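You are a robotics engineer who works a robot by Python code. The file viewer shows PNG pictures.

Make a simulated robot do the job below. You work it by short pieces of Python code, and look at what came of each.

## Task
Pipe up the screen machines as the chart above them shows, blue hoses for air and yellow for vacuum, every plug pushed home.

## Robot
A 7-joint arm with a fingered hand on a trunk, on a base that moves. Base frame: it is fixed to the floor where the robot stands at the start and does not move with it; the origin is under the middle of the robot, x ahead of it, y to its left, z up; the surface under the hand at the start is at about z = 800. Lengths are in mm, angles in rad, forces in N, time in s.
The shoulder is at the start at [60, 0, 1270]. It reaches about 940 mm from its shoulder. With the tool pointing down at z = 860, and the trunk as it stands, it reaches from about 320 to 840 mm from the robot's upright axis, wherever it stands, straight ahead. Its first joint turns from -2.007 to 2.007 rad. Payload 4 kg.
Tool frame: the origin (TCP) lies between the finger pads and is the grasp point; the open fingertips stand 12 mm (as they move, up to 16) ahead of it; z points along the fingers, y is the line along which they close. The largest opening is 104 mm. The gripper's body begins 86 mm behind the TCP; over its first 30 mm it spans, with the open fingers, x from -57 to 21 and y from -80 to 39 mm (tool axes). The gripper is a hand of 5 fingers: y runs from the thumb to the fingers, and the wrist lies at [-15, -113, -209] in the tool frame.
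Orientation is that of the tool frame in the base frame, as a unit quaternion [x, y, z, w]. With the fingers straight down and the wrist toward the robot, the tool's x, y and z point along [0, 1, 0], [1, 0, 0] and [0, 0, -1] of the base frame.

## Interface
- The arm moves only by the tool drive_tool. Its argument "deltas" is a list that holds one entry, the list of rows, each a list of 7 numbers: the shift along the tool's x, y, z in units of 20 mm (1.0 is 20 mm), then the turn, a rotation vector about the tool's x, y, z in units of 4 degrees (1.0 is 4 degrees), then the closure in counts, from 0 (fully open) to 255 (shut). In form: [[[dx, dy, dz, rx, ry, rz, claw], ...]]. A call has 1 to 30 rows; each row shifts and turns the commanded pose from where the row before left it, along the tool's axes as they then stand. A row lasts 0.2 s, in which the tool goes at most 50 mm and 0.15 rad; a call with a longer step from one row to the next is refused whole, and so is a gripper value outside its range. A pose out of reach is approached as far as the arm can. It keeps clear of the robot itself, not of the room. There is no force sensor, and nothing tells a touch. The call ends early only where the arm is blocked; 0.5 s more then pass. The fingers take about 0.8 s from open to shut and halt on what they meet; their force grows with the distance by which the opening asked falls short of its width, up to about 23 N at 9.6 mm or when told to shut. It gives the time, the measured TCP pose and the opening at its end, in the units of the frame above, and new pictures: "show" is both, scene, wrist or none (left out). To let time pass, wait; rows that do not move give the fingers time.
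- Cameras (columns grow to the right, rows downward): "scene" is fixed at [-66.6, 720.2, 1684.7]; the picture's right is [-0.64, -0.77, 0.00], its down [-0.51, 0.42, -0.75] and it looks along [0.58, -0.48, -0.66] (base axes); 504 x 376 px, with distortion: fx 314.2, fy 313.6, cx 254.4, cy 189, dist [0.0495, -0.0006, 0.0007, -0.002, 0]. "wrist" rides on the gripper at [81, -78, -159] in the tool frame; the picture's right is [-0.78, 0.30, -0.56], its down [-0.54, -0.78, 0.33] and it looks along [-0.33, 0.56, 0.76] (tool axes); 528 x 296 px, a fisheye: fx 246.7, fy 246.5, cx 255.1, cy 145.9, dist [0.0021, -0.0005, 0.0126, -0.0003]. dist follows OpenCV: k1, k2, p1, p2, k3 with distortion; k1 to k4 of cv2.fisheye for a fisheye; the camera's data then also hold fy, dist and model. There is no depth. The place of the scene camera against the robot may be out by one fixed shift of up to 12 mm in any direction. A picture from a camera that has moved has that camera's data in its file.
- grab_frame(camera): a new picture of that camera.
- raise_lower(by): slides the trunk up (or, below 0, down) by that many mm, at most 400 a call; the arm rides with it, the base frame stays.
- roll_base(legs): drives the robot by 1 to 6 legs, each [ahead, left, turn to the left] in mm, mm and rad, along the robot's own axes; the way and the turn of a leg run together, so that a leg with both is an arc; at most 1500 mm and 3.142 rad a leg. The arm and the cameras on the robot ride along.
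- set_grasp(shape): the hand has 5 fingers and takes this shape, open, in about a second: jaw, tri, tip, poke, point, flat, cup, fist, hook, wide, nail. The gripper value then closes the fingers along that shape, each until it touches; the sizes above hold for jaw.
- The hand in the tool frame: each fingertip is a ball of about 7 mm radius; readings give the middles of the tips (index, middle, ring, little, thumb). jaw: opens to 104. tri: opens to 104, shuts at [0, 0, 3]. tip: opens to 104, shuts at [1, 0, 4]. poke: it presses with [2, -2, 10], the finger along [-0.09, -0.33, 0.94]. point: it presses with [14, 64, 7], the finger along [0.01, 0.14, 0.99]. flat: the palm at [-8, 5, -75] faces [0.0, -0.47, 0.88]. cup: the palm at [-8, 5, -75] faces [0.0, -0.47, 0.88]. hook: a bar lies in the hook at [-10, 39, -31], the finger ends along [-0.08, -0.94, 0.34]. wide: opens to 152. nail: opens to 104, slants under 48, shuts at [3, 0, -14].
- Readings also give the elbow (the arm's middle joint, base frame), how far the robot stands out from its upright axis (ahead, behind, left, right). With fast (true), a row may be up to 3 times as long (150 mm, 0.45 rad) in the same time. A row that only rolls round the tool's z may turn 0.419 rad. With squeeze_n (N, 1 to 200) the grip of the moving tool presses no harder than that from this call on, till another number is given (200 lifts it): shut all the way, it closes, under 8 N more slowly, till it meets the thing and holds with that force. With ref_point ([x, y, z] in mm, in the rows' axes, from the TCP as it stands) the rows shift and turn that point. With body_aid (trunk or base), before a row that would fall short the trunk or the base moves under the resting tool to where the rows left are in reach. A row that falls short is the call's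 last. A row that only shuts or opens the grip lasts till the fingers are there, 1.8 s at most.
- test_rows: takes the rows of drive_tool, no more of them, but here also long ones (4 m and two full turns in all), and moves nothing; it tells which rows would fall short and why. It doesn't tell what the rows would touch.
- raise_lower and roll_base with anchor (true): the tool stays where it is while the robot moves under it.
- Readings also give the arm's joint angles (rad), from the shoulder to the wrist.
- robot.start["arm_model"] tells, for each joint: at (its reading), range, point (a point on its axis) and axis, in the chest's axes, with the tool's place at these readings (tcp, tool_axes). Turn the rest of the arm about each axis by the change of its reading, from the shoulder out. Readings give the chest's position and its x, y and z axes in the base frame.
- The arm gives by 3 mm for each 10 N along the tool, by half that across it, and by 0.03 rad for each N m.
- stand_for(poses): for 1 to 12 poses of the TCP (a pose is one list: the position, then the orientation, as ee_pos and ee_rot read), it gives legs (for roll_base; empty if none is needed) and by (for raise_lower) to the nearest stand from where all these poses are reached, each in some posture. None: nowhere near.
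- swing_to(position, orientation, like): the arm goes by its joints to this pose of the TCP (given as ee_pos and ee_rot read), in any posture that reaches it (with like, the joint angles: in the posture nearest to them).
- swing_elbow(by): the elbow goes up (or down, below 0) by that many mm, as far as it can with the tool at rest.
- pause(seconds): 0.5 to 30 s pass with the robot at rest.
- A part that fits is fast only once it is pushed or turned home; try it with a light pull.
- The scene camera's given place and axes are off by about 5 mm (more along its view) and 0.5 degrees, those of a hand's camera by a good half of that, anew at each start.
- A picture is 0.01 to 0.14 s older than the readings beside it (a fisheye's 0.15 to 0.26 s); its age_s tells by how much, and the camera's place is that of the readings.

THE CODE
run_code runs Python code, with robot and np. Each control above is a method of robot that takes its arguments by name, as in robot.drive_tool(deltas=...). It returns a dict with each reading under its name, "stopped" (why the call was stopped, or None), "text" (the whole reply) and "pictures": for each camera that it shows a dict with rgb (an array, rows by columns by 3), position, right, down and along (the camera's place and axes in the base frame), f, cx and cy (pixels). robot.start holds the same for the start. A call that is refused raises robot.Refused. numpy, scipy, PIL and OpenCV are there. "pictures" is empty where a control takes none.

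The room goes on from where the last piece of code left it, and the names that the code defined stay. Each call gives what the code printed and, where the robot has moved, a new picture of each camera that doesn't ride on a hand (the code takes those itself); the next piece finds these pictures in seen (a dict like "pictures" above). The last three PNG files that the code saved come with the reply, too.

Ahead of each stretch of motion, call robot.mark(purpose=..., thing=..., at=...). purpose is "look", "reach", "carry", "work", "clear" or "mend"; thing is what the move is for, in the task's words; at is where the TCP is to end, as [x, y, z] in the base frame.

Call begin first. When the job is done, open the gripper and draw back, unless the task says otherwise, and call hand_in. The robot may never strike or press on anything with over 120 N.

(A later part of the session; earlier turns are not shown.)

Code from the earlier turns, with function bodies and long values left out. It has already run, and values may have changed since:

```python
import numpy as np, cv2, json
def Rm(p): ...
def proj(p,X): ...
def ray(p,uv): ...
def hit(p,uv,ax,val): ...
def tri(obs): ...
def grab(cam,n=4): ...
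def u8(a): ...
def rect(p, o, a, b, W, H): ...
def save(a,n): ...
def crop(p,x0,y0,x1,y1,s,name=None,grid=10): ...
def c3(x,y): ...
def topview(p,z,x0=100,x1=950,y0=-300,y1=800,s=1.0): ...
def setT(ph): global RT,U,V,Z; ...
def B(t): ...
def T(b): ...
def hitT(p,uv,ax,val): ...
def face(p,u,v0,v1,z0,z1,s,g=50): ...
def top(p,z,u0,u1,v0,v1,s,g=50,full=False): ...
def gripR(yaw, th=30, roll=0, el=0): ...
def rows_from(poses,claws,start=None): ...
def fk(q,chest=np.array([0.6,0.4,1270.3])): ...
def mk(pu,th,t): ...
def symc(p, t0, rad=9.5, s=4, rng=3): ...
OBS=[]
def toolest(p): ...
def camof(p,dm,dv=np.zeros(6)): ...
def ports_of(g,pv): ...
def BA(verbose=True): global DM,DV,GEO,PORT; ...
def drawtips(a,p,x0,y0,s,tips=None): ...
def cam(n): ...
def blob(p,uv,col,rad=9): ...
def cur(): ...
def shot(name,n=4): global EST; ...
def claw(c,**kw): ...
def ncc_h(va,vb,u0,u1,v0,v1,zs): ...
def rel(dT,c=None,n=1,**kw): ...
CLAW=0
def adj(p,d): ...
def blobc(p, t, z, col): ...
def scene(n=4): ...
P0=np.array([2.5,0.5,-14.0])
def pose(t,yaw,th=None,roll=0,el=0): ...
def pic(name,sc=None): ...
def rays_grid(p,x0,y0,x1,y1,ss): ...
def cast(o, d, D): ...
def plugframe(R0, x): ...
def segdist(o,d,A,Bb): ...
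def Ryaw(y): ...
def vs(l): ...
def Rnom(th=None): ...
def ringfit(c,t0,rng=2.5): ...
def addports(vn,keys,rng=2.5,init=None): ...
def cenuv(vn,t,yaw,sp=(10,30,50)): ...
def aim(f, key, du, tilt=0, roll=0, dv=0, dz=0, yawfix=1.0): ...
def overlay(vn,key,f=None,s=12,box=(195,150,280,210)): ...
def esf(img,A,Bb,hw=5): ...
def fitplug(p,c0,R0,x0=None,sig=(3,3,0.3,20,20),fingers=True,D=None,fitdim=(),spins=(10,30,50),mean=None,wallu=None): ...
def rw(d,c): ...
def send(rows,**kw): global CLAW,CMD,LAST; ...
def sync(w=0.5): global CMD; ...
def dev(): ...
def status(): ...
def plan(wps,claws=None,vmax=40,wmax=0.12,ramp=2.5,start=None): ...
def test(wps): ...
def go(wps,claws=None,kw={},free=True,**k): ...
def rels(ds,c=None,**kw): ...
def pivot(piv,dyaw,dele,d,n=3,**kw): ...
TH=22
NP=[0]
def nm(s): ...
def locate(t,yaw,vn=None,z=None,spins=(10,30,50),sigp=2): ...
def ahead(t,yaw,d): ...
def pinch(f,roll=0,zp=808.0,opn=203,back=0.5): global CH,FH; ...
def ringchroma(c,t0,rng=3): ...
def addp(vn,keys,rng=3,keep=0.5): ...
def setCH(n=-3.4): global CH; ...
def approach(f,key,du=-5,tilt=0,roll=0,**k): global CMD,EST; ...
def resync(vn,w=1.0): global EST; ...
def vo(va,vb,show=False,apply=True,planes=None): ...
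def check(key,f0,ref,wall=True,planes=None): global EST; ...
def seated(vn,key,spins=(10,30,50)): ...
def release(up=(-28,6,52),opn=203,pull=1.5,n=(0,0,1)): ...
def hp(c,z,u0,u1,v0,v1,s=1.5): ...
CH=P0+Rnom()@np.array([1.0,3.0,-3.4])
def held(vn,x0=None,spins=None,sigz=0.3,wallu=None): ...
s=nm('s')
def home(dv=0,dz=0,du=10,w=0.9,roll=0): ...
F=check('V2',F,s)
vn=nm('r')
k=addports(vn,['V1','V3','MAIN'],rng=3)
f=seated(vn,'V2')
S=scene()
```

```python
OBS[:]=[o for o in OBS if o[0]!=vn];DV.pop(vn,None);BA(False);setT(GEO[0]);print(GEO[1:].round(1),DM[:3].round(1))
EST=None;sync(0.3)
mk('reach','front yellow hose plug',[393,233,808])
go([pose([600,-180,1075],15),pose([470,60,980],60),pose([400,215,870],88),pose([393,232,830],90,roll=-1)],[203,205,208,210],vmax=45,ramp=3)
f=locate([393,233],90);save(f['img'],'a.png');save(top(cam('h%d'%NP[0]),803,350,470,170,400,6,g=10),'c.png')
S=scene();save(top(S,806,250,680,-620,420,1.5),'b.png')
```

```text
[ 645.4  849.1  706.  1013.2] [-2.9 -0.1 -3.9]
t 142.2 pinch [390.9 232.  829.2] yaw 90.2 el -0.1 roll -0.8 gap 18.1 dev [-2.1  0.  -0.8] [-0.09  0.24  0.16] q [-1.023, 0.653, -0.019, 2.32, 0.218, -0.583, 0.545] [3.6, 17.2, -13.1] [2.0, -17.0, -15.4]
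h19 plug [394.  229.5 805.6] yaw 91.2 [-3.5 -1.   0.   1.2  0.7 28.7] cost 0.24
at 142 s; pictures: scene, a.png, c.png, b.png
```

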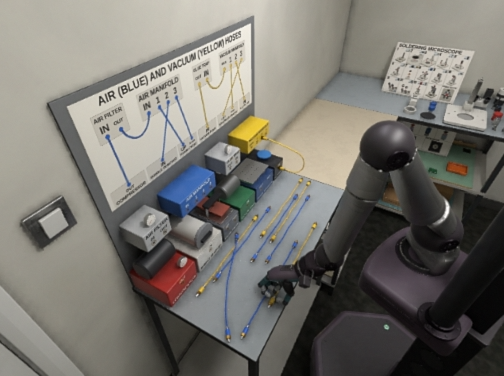

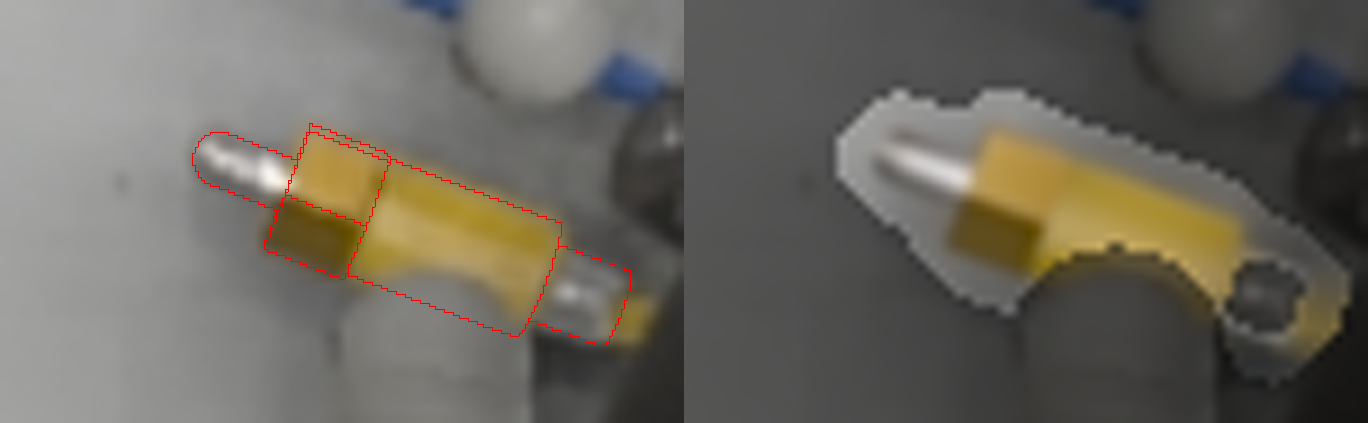

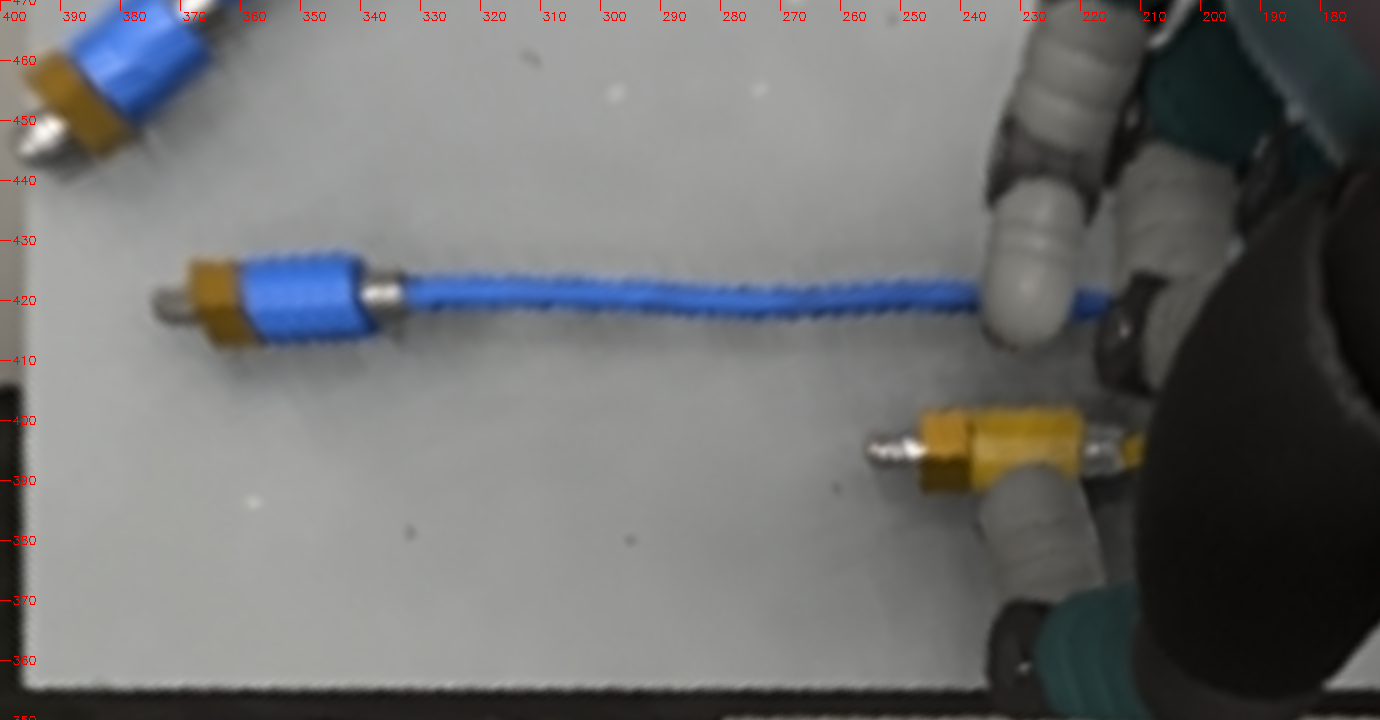

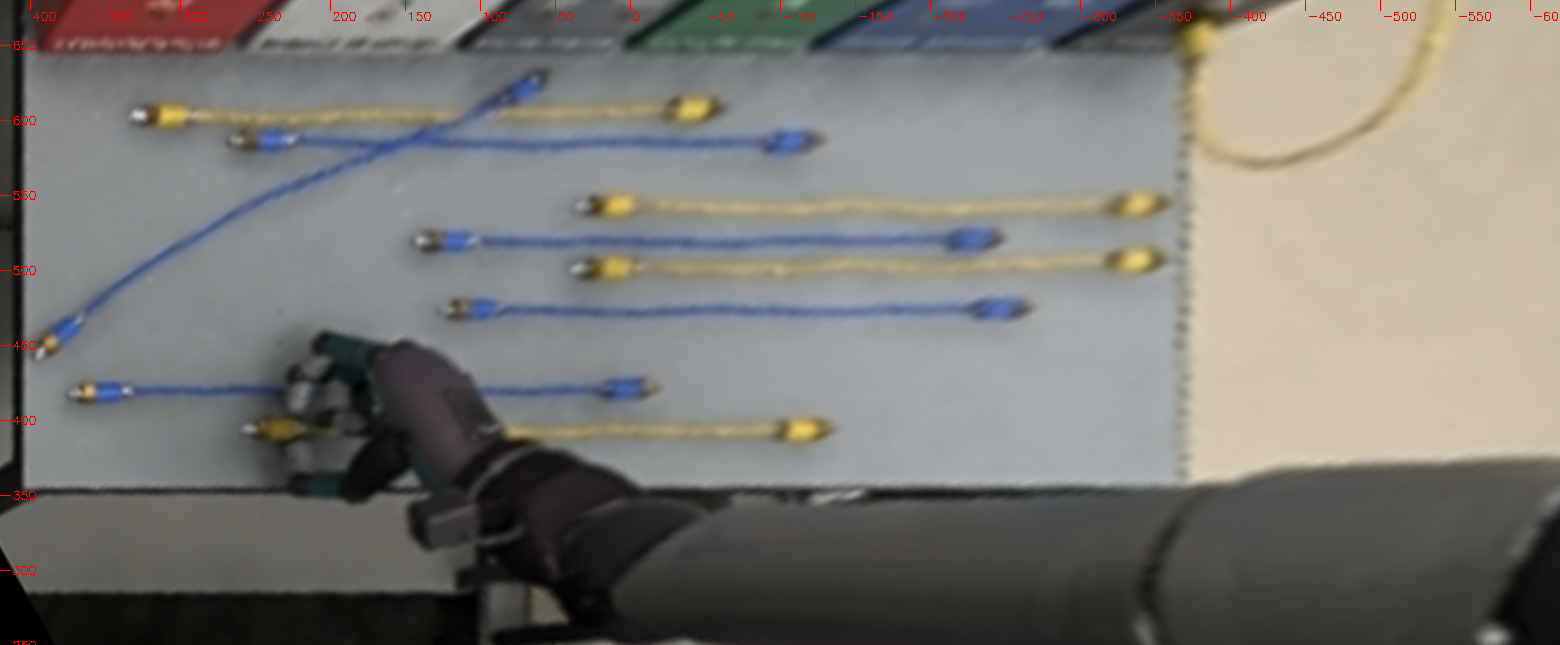

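```python
def pinch(f,roll=0,zp=807.6,opn=203,back=0.5,side=0,el=0):
    t=ahead(ahead(f['t'],f['yaw'],-back),f['yaw']+90,side);sync(1.0)
    go([pose([*t,zp+8],f['yaw'],roll=roll,el=el),pose([*t,zp],f['yaw'],roll=roll,el=el)],[opn,opn],vmax=10,ramp=1.5,free=False)
    claw(255,squeeze_n=5)
def lift(d=(0,0),sp=None):
    rels([[d[0]*.2,d[1]*.2,6],[d[0]*.4,d[1]*.4,8],[d[0]*.4,d[1]*.4,8]])
    vn=nm('c');shot(vn);f=held(vn,np.r_[0,-.5,0,3,1,30],spins=sp or (12,30,48));save(f['img'],'a.png');return f
pinch(f,roll=-1.5,opn=210,side=0.5)
mk('carry','yellow hose to the separator RIGHT',[470,-440,1165])
F=lift((0,-3))
```

```text
t 143.4 pinch [393.8 230.1 808.5] yaw 90.9 el 0.2 roll -1.7 gap 18.1 dev [0.4 1.2 0.9] [ 0.18 -0.21 -0.26] q [-0.99, 0.74, -0.003, 2.304, 0.166, -0.668, 0.56] [3.6, 17.2, -13.1] [2.0, -17.0, -15.4]
t 144.9 pinch [393.8 229.9 808.1] yaw 90.9 el 0.2 roll -1.6 gap 7.4 dev [0.3 0.9 0.5] [ 0.21 -0.05 -0.23] q [-0.99, 0.74, -0.005, 2.304, 0.166, -0.668, 0.56] [3.6, 10.4, -13.4] [3.1, -13.4, -16.1]
t 146.1 pinch [393.9 225.5 828.9] yaw 90.9 el 0.2 roll -1.6 gap 7.1 dev [ 0.4 -0.5 -0.7] [ 0.21 -0.05 -0.23] q [-0.983, 0.656, -0.009, 2.328, 0.168, -0.607, 0.548] [4.0, 8.3, -14.3] [2.2, -12.8, -15.1]
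c20 x [-0.4 -0.9  0.3  3.2  4.9 26.1] sd [0.5 0.9] cost 0.35 tip [389.9 252.1 829.2] centre [391.8 226.2 826.9] yaw 94.3 el 5.0
at 146 s; pictures: scene, a.png
```

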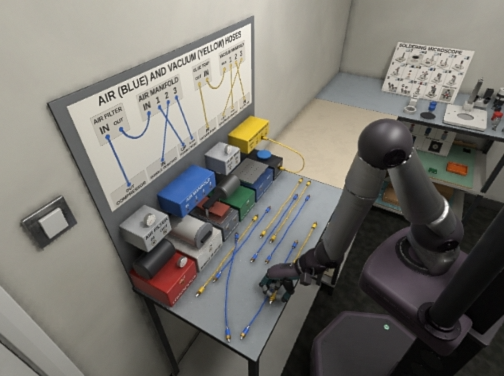

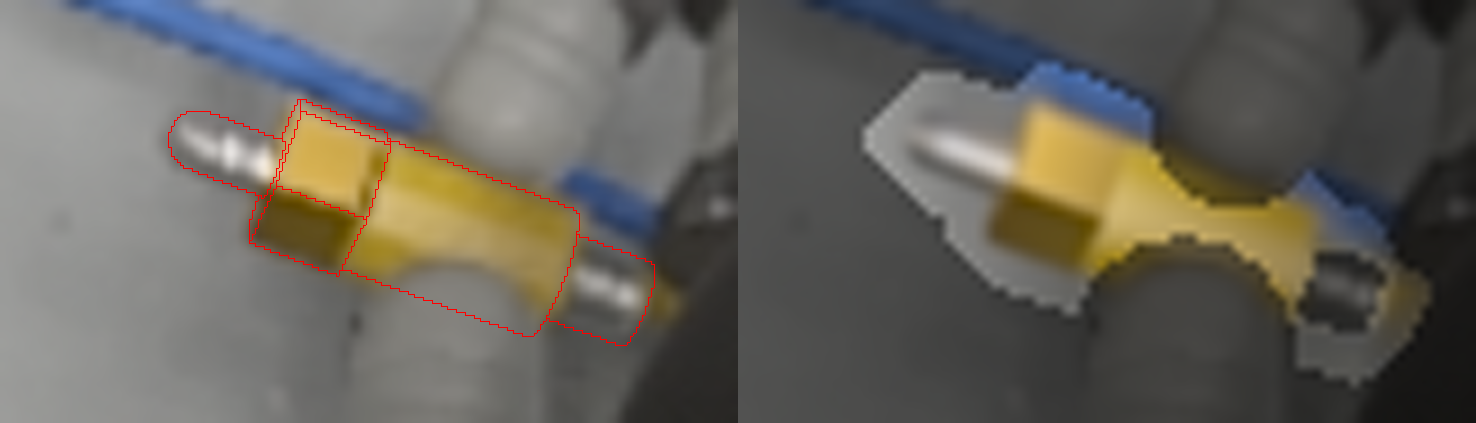

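```python
go([pose([396,200,900],90),pose([402,128,1005],82),pose([412,30,1095],70),pose([432,-70,1160],52),pose([455,-200,1188],28),pose([472,-350,1180],6),pose([475,-432,1168],0)],vmax=42,ramp=6,kw=dict(squeeze_n=20))
mk('carry','yellow hose plug to separator RIGHT',[578,-236,853])
go([pose([477,-425,1120],0),pose([482,-335,1000],0),pose([505,-250,900],0),pose([545,-236,862],0),pose([578,-236,853],0)],vmax=36,ramp=3)
def standoff(keys,chroma=True,F0=None):
    s=nm('s');p=shot(s);crop(p,0,0,528,296,3,'b.png',grid=20)
    k=(addp if chroma else addports)(s,keys,rng=3);BA(False);setT(GEO[0]);c=cam(s)
    print(T(DV[s][:3]).round(1) if s in DV else None,[(o[1],(o[2]-proj(c,PORT[o[1]])).round(1).tolist()) for o in OBS if o[0]==s],GEO[1:].round(1))
    x=F0['x'];f=held(s,x,spins=(x[5],x[5]+20,x[5]-20));save(vs([f['img'],k]),'a.png');resync(s);return s,f
s,F=standoff(['RIGHT','LEFT'],F0=F)
```

```text
t 154.4 pinch [ 472.5 -432.9 1165.1] yaw -0.0 el 0.4 roll 0.1 gap 4.1 dev [-2.5 -0.9 -2.9] [ 0.11 -0.41 -0.05] q [1.285, 0.747, 1.529, 1.477, 1.773, -1.192, -1.499] [3.7, 8.1, -13.6] [3.2, -11.3, -14.8]
t 159.2 pinch [ 578.5 -237.6  852.4] yaw -0.1 el -0.1 roll 0.2 gap 4.6 dev [ 0.5 -1.6 -0.6] [ 0.19  0.05 -0.05] q [0.59, 1.131, 1.021, 1.765, 1.18, -1.215, -0.499] [3.7, 8.1, -13.6] [3.2, -11.3, -14.8]
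s21 RIGHT 0.53 [ 0.6 -1.3]; LEFT 0.46 [ 0.6 -1.7]
[-0.1  0.5 -0. ] [('LEFT', [0.1, -0.2])] [ 645.3  849.2  705.9 1013.2]
s21 x [ 0.8 -0.1  0.1  0.5 12.5 19.8] sd [0.4 0.6] cost 0.29 tip [ 605.4 -234.4  855.3] centre [ 580.  -234.6  849.7] yaw 0.4 el 12.5
at 161 s; pictures: scene, b.png, a.png
```

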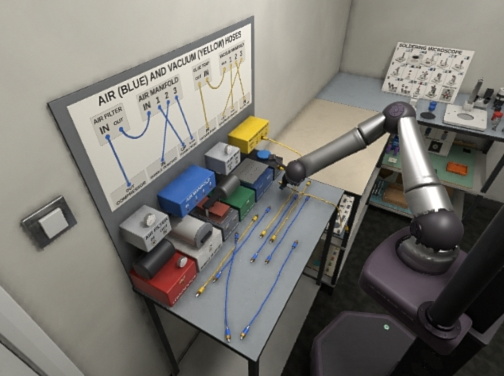

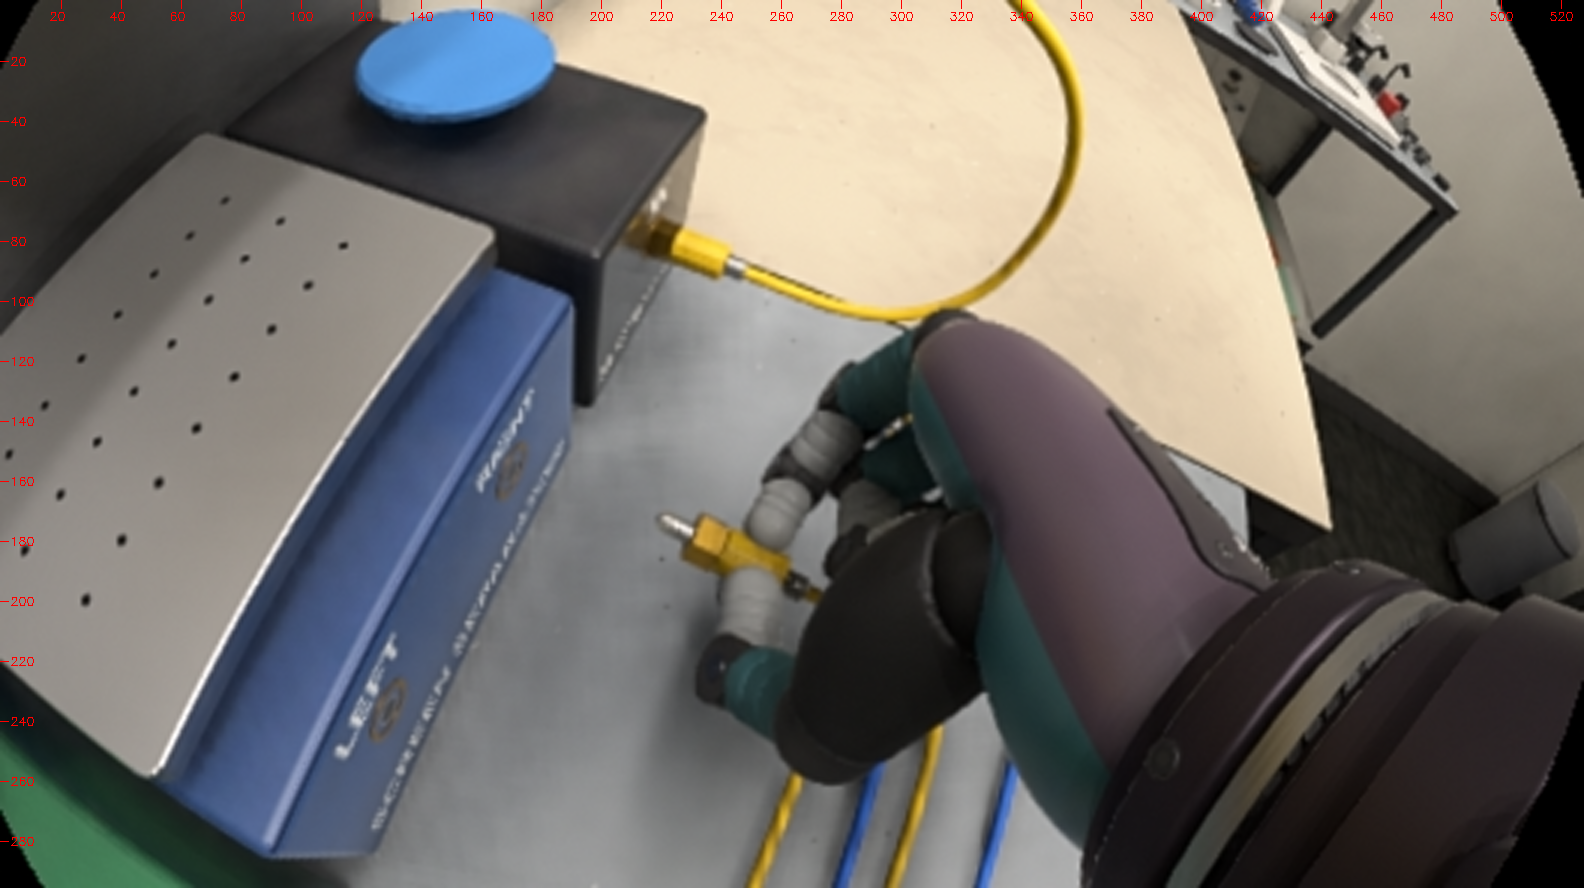

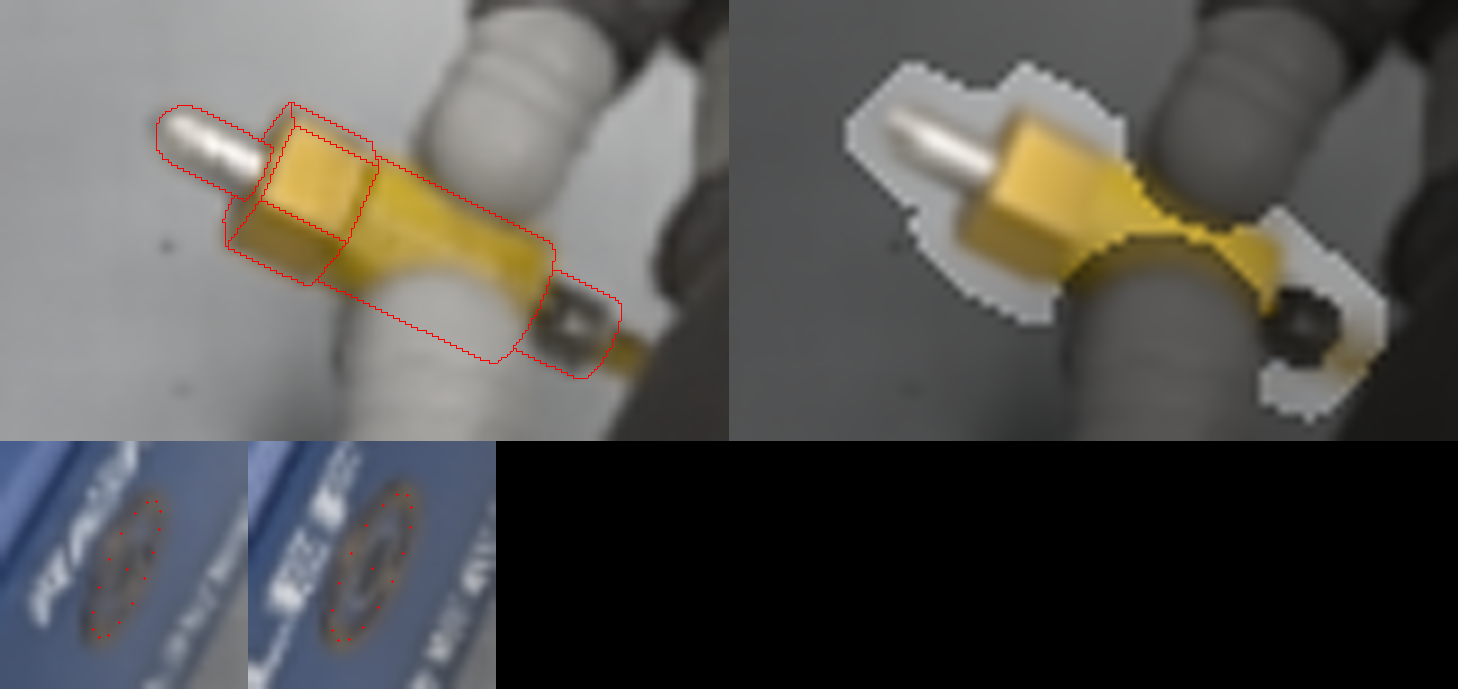

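```python
S=scene();crop(S,270,160,380,250,12,'a.png',grid=10);save(top(S,806,230,680,-520,100,2.2),'b.png')
```

```text
at 162 s; pictures: a.png, b.png
```

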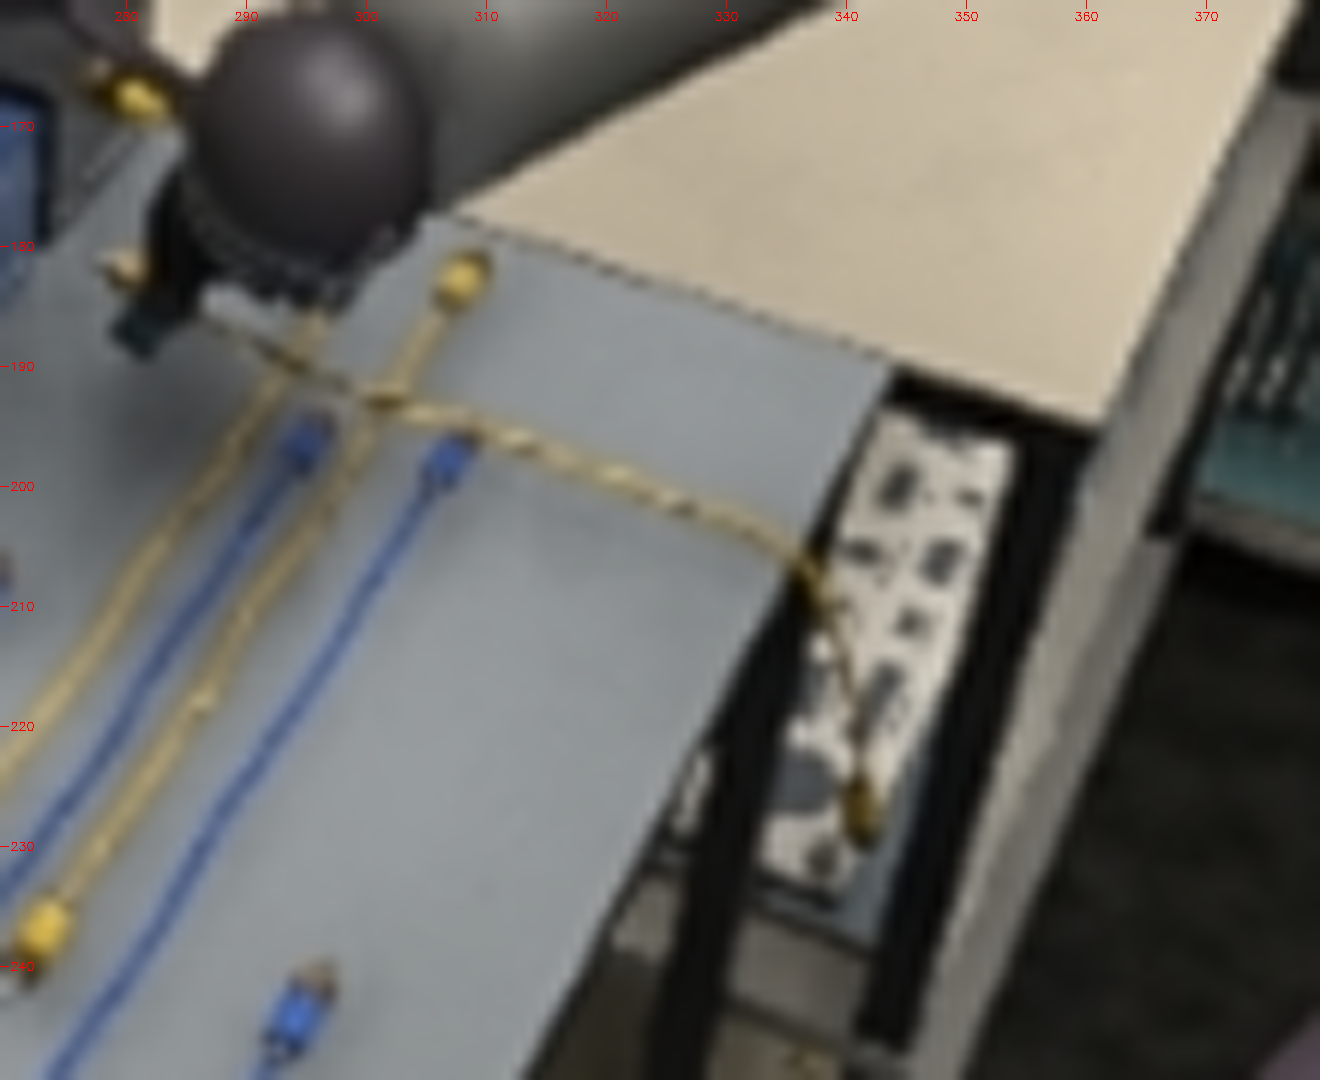

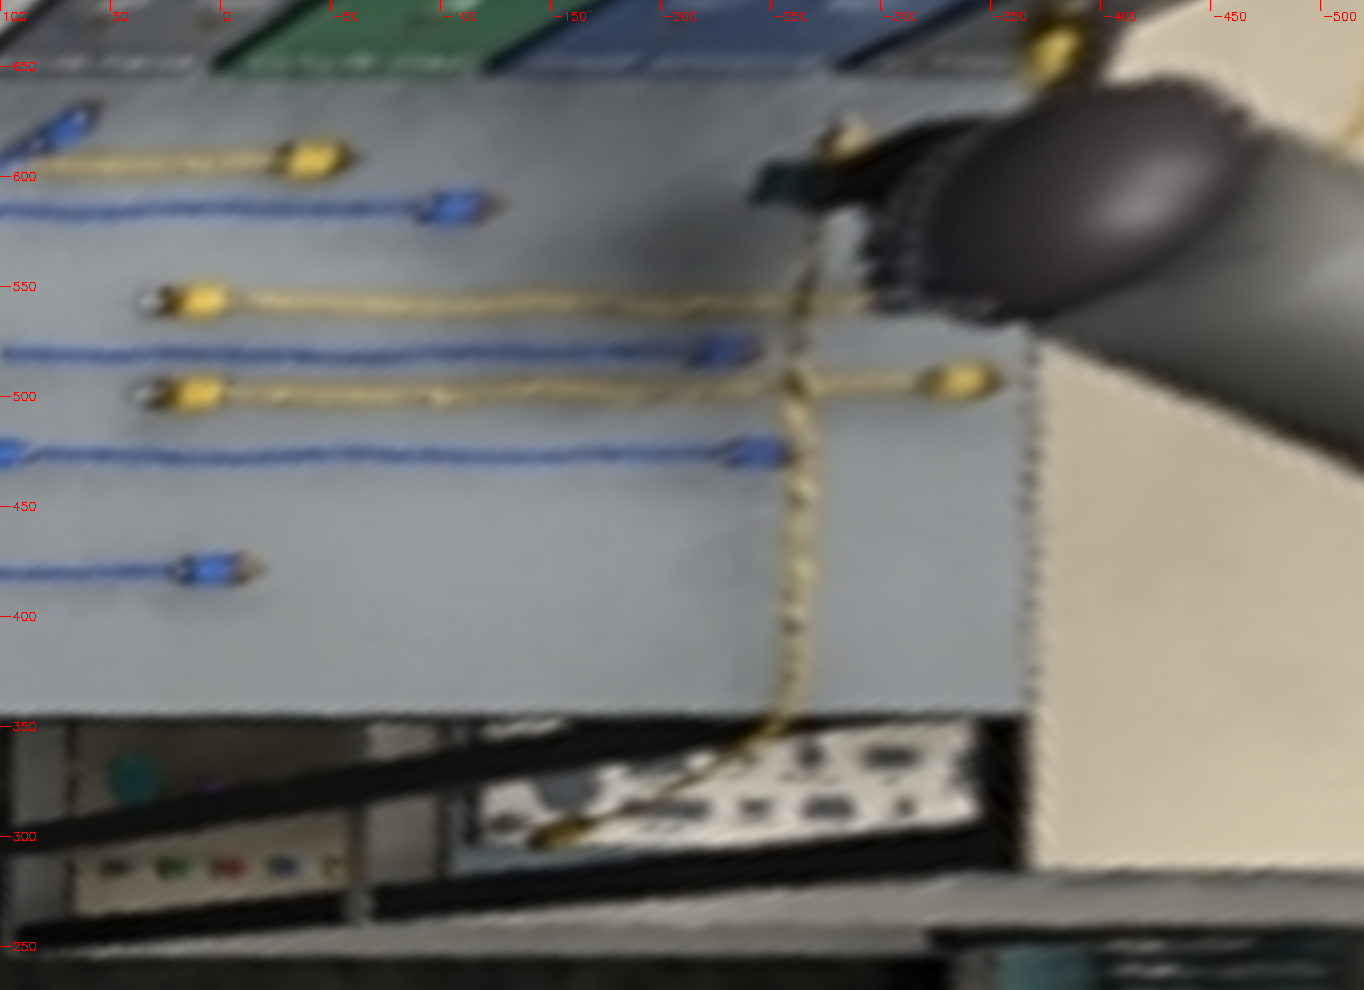

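```python
mk('mend','lay the loose end of the yellow hose on the side table',[578,-236,853])
go([pose([560,-225,900],0),pose([520,-225,1030],0),pose([490,-260,1150],0),pose([490,-340,1200],0),pose([505,-440,1190],0),pose([510,-500,1168],0)],vmax=36,ramp=6)
S=scene(1);crop(S,270,70,400,230,7,'a.png',grid=20);print(proj(S,B([[440,-500,800],[440,-500,840]])))
```

```text
t 167.7 pinch [ 509.  -499.5 1167.3] yaw 0.0 el 0.1 roll -0.2 gap 4.5 dev [-1.   0.5 -0.7] [-0.21 -0.12  0.  ] q [1.107, 0.911, 1.487, 1.187, 1.651, -1.251, -1.648] [4.1, 8.6, -14.3] [2.3, -12.6, -15.3]
[[334.83064028 168.50772225]
 [336.25045236 161.48111546]]
at 168 s; pictures: scene, a.png
```

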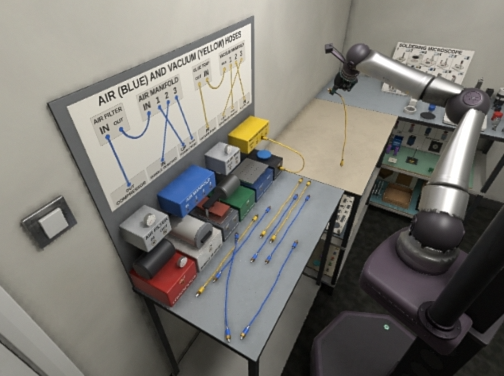

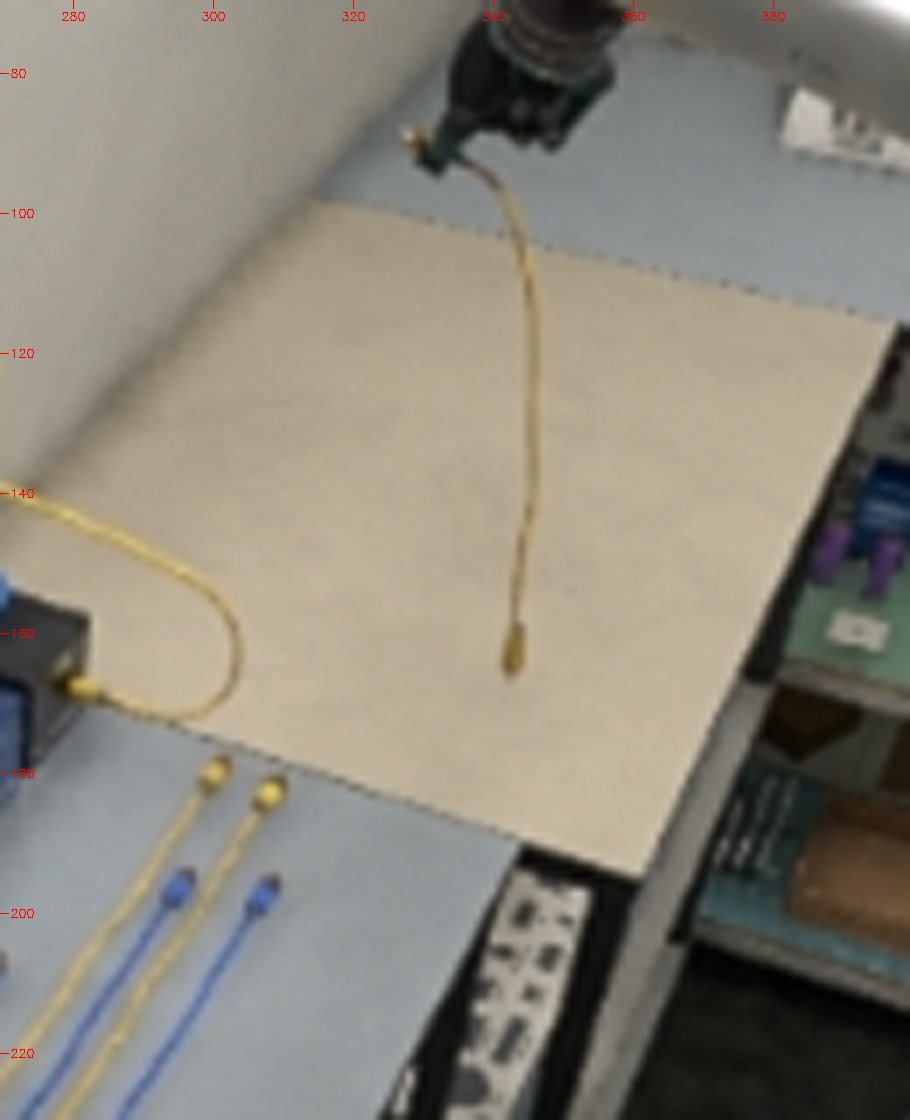

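```python
print(P0,CH,TH,CLAW)
status()
p=scene();save(cv2.resize(p['rgb'].astype(np.float32),None,fx=2.5,fy=2.5,interpolation=cv2.INTER_CUBIC),'a.png')
save(top(p,805,280,720,-620,420,1.3),'b.png')
```

```text
[  2.5   0.5 -14. ] [  2.15352144  -2.5        -10.4729683 ] 22 255.0
t 167.7 pinch [ 509.  -499.5 1167.3] yaw 0.0 el 0.1 roll -0.2 gap 4.5 dev [-0.7  0.4 -0.5] [-0.14 -0.09  0.  ] q [1.107, 0.911, 1.487, 1.187, 1.651, -1.251, -1.648] [4.1, 8.6, -14.3] [2.3, -12.6, -15.3]
at 170 s; pictures: a.png, b.png
```

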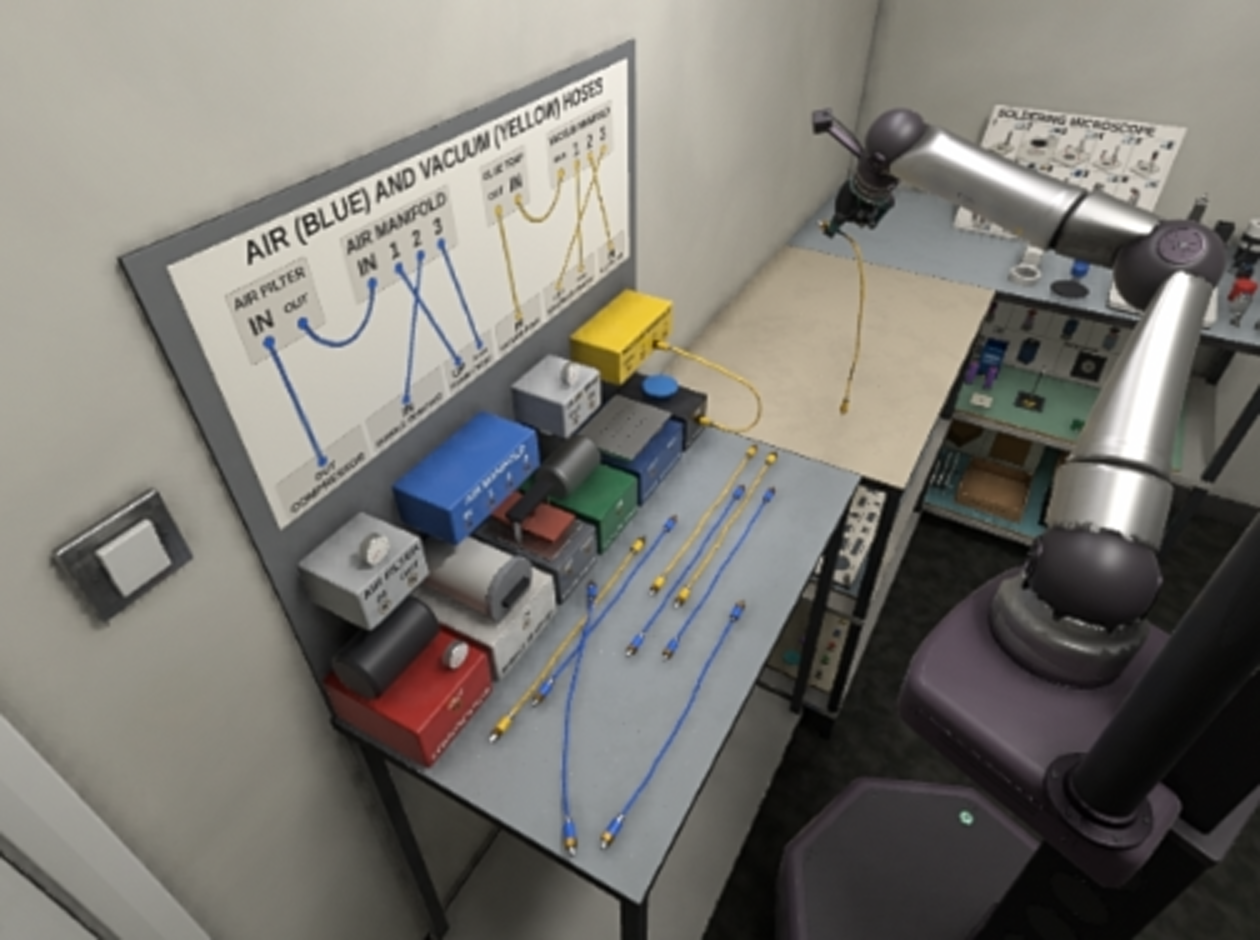

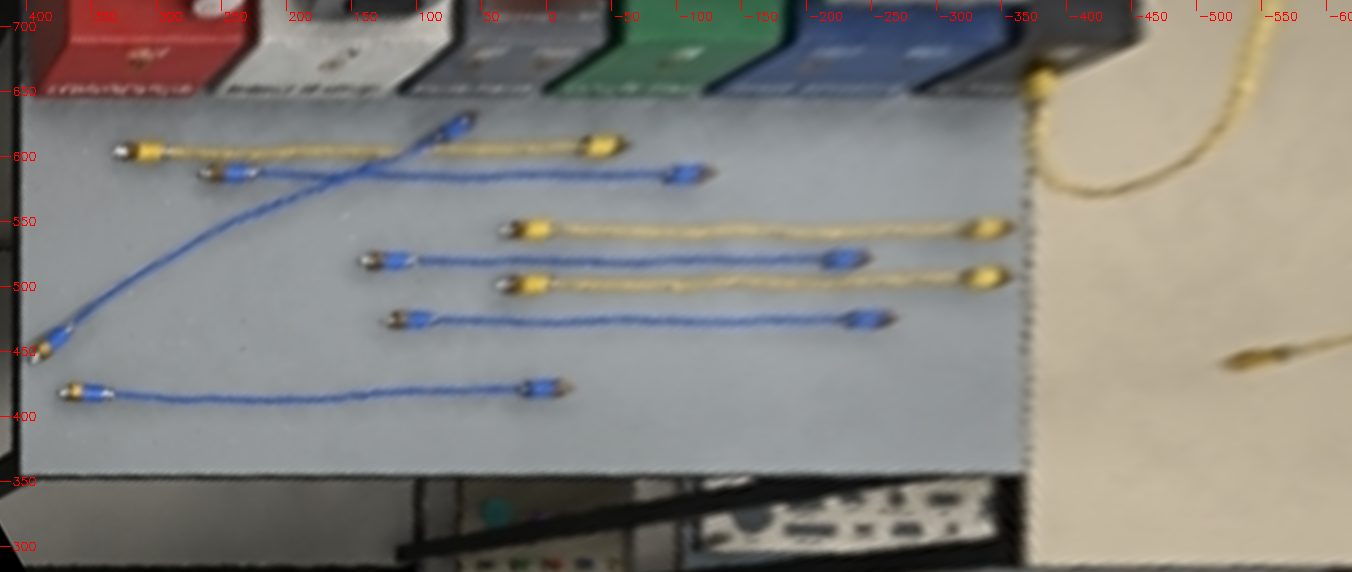

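```python
print({k:T(v).round(1).tolist() for k,v in PORT.items()})
```

```text
{'COMP': [645.3, 330.0, 849.2], 'BUB': [645.3, 188.7, 849.2], 'UP': [645.3, 84.9, 849.2], 'DOWN': [645.3, 36.9, 849.2], 'PUMP': [645.3, -56.9, 849.2], 'LEFT': [645.3, -165.4, 849.2], 'RIGHT': [645.3, -233.0, 849.2], 'SUC': [645.3, -328.9, 849.2], 'FIN': [705.9, 342.6, 1013.2], 'FOUT': [705.9, 298.6, 1013.2], 'MIN': [705.9, 196.7, 1013.2], 'M1': [705.9, 152.8, 1013.2], 'M2': [705.9, 114.9, 1013.2], 'M3': [705.9, 76.9, 1013.2], 'TOUT': [705.9, -41.0, 1013.2], 'TIN': [705.9, -85.1, 1013.2], 'MAIN': [705.9, -193.1, 1013.2], 'V1': [705.9, -237.0, 1013.2], 'V2': [705.9, -275.1, 1013.2], 'V3': [705.9, -313.0, 1013.2]}
at 170 s; pictures: none, as the robot has not moved
```

```python
mk('carry','yellow hose plug to the RIGHT port',[578,-236,853])
go([pose([513,-455,1115],0),pose([518,-335,1045],0),pose([528,-228,950],0),pose([556,-230,882],0),pose([576,-236,855],0)],vmax=30,ramp=4)
p=scene();save(vs([crop(p,200,90,400,260,5,grid=0),top(p,805,280,720,-620,100,1.3)]),'c.png')
s,F=standoff(['RIGHT','LEFT'],F0=F)
```

```text
t 175.1 pinch [ 576.4 -233.3  856. ] yaw -0.2 el 0.1 roll 0.2 gap 4.6 dev [0.4 2.7 1. ] [ 0.19 -0.06 -0.17] q [0.616, 1.166, 1.082, 1.775, 1.154, -1.271, -0.518] [4.1, 8.6, -14.3] [2.3, -12.6, -15.3]
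s22 RIGHT 0.54 [-0.   0.7]; LEFT 0.39 [-0.  1.]
[ 0.2 -0.3  0.1] [('LEFT', [0.0, 0.2])] [ 645.3  849.1  705.9 1013.2]
s22 x [ 0.8  0.  -0.1  1.8 13.8 21.3] sd [0.4 0.6] cost 0.35 tip [ 603.2 -230.4  858.9] centre [ 578.  -231.1  852.6] yaw 1.6 el 13.8
at 179 s; pictures: scene, c.png, b.png, a.png
```

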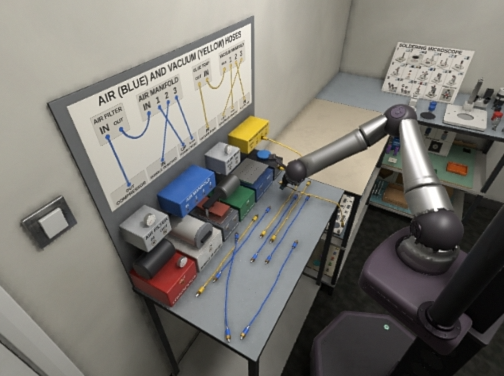

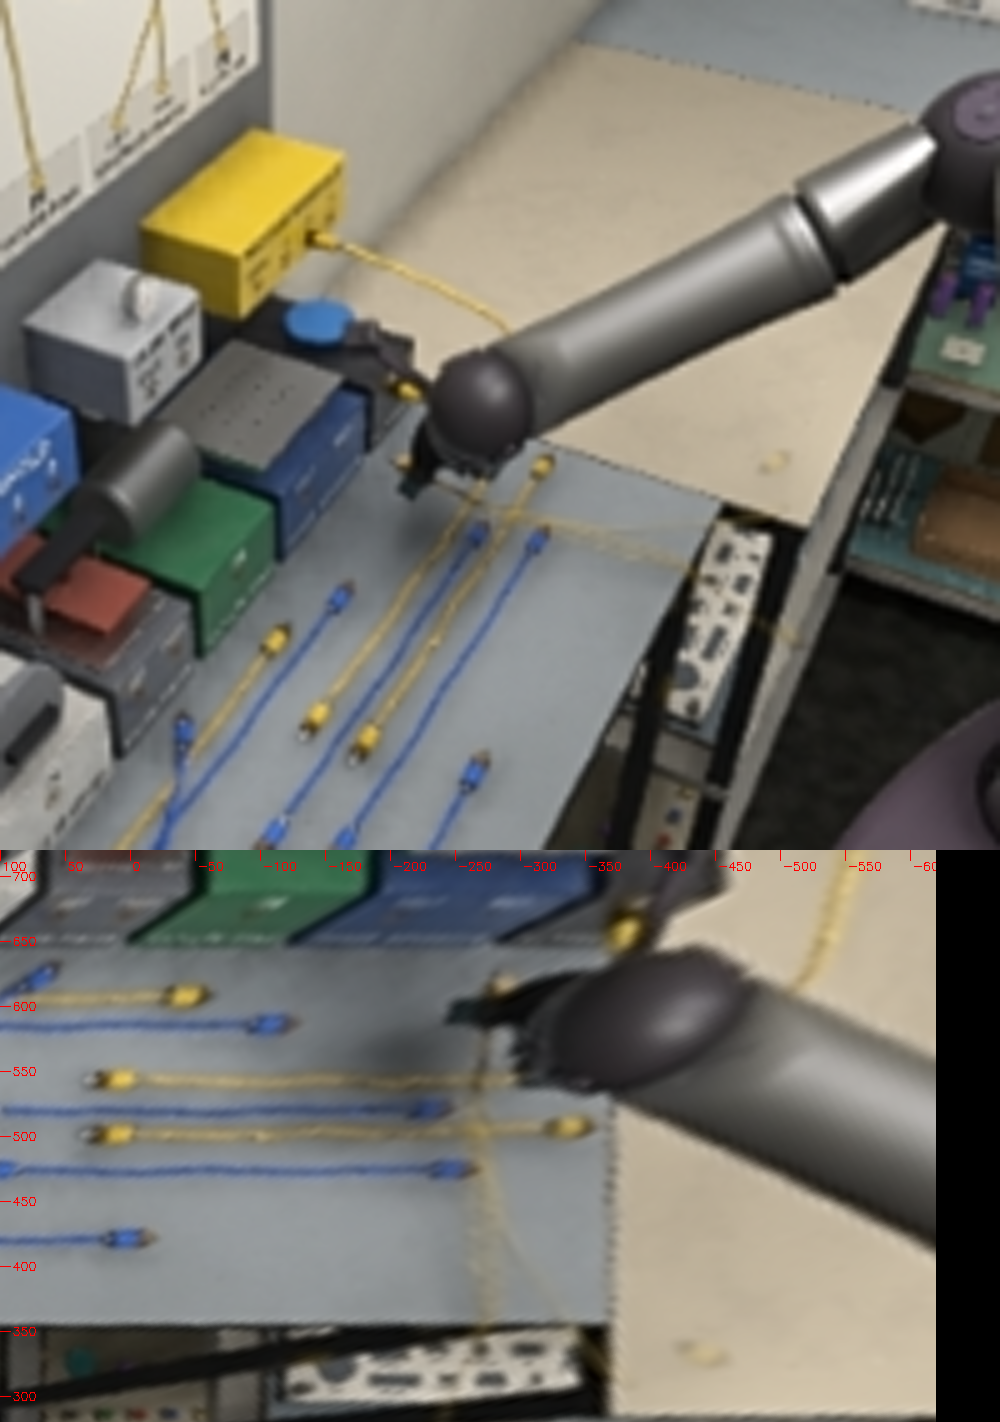

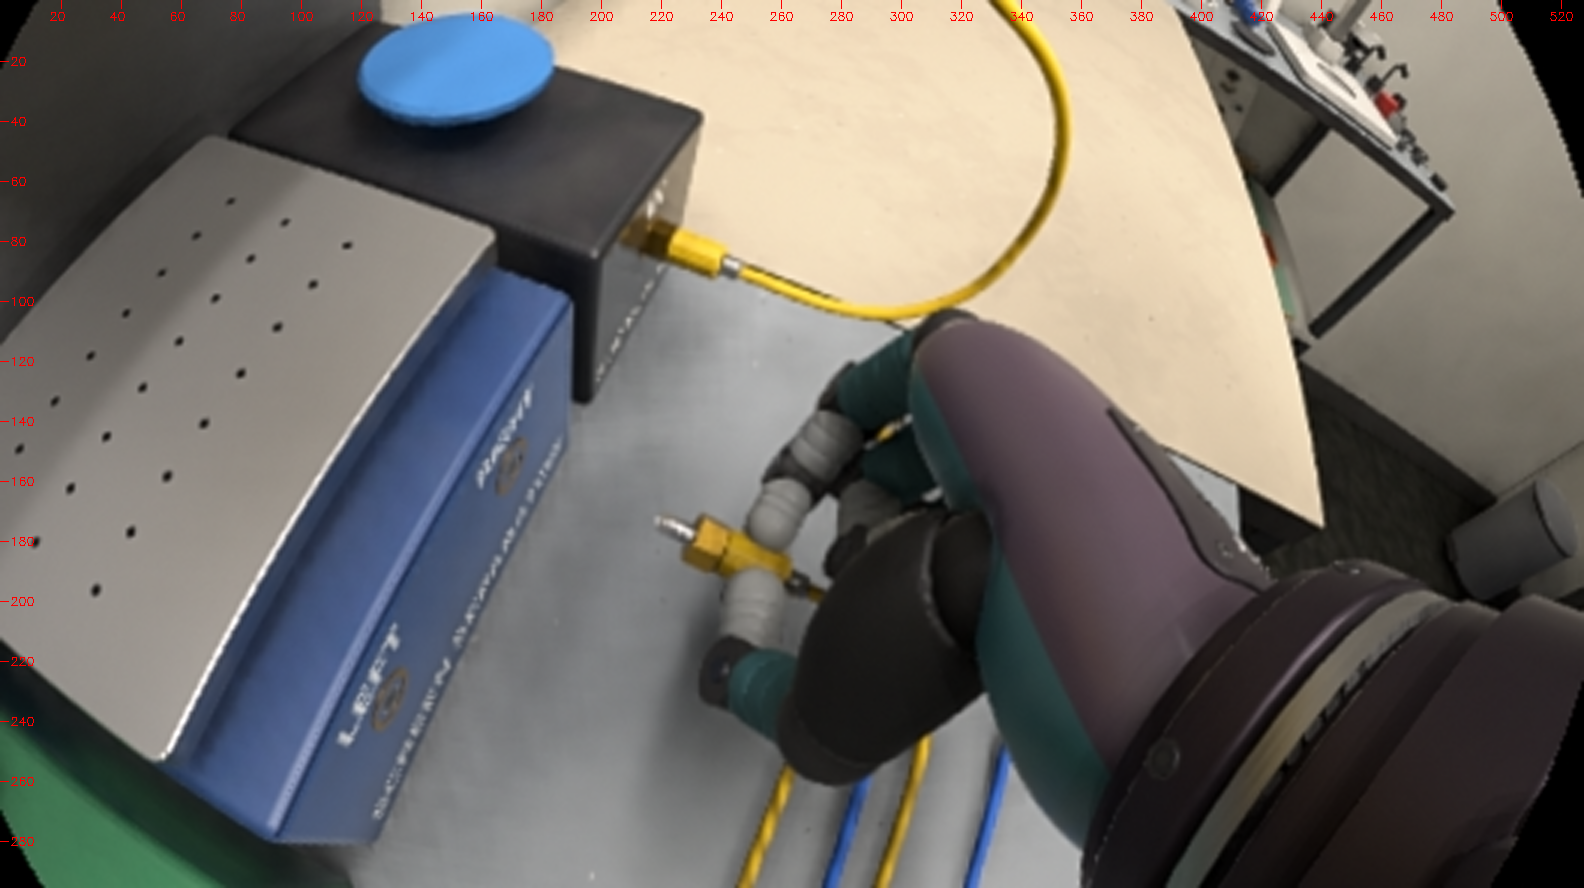

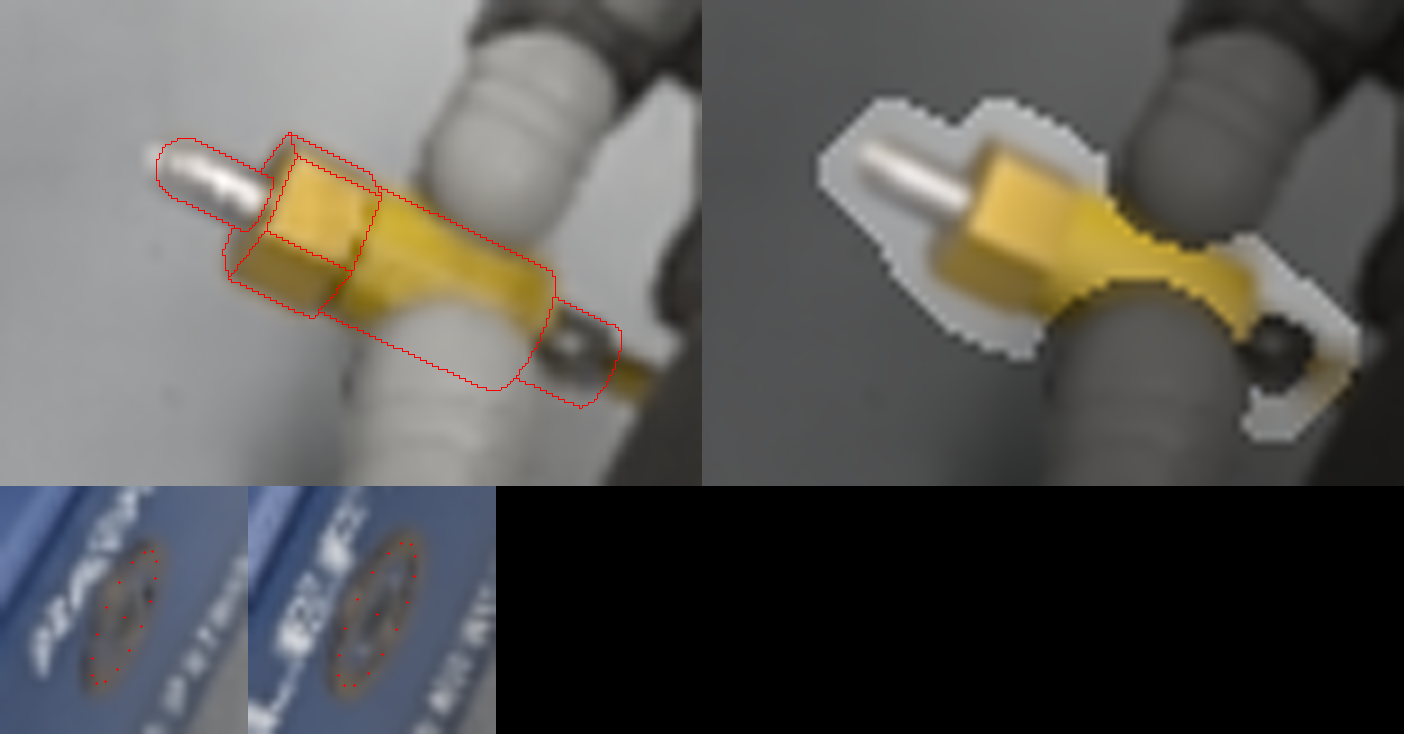

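```python
p=scene();save(vs([crop(p,230,120,400,280,6,grid=10),top(p,805,230,720,-520,100,1.3)]),'c.png')
```

```text
at 179 s; pictures: c.png
```

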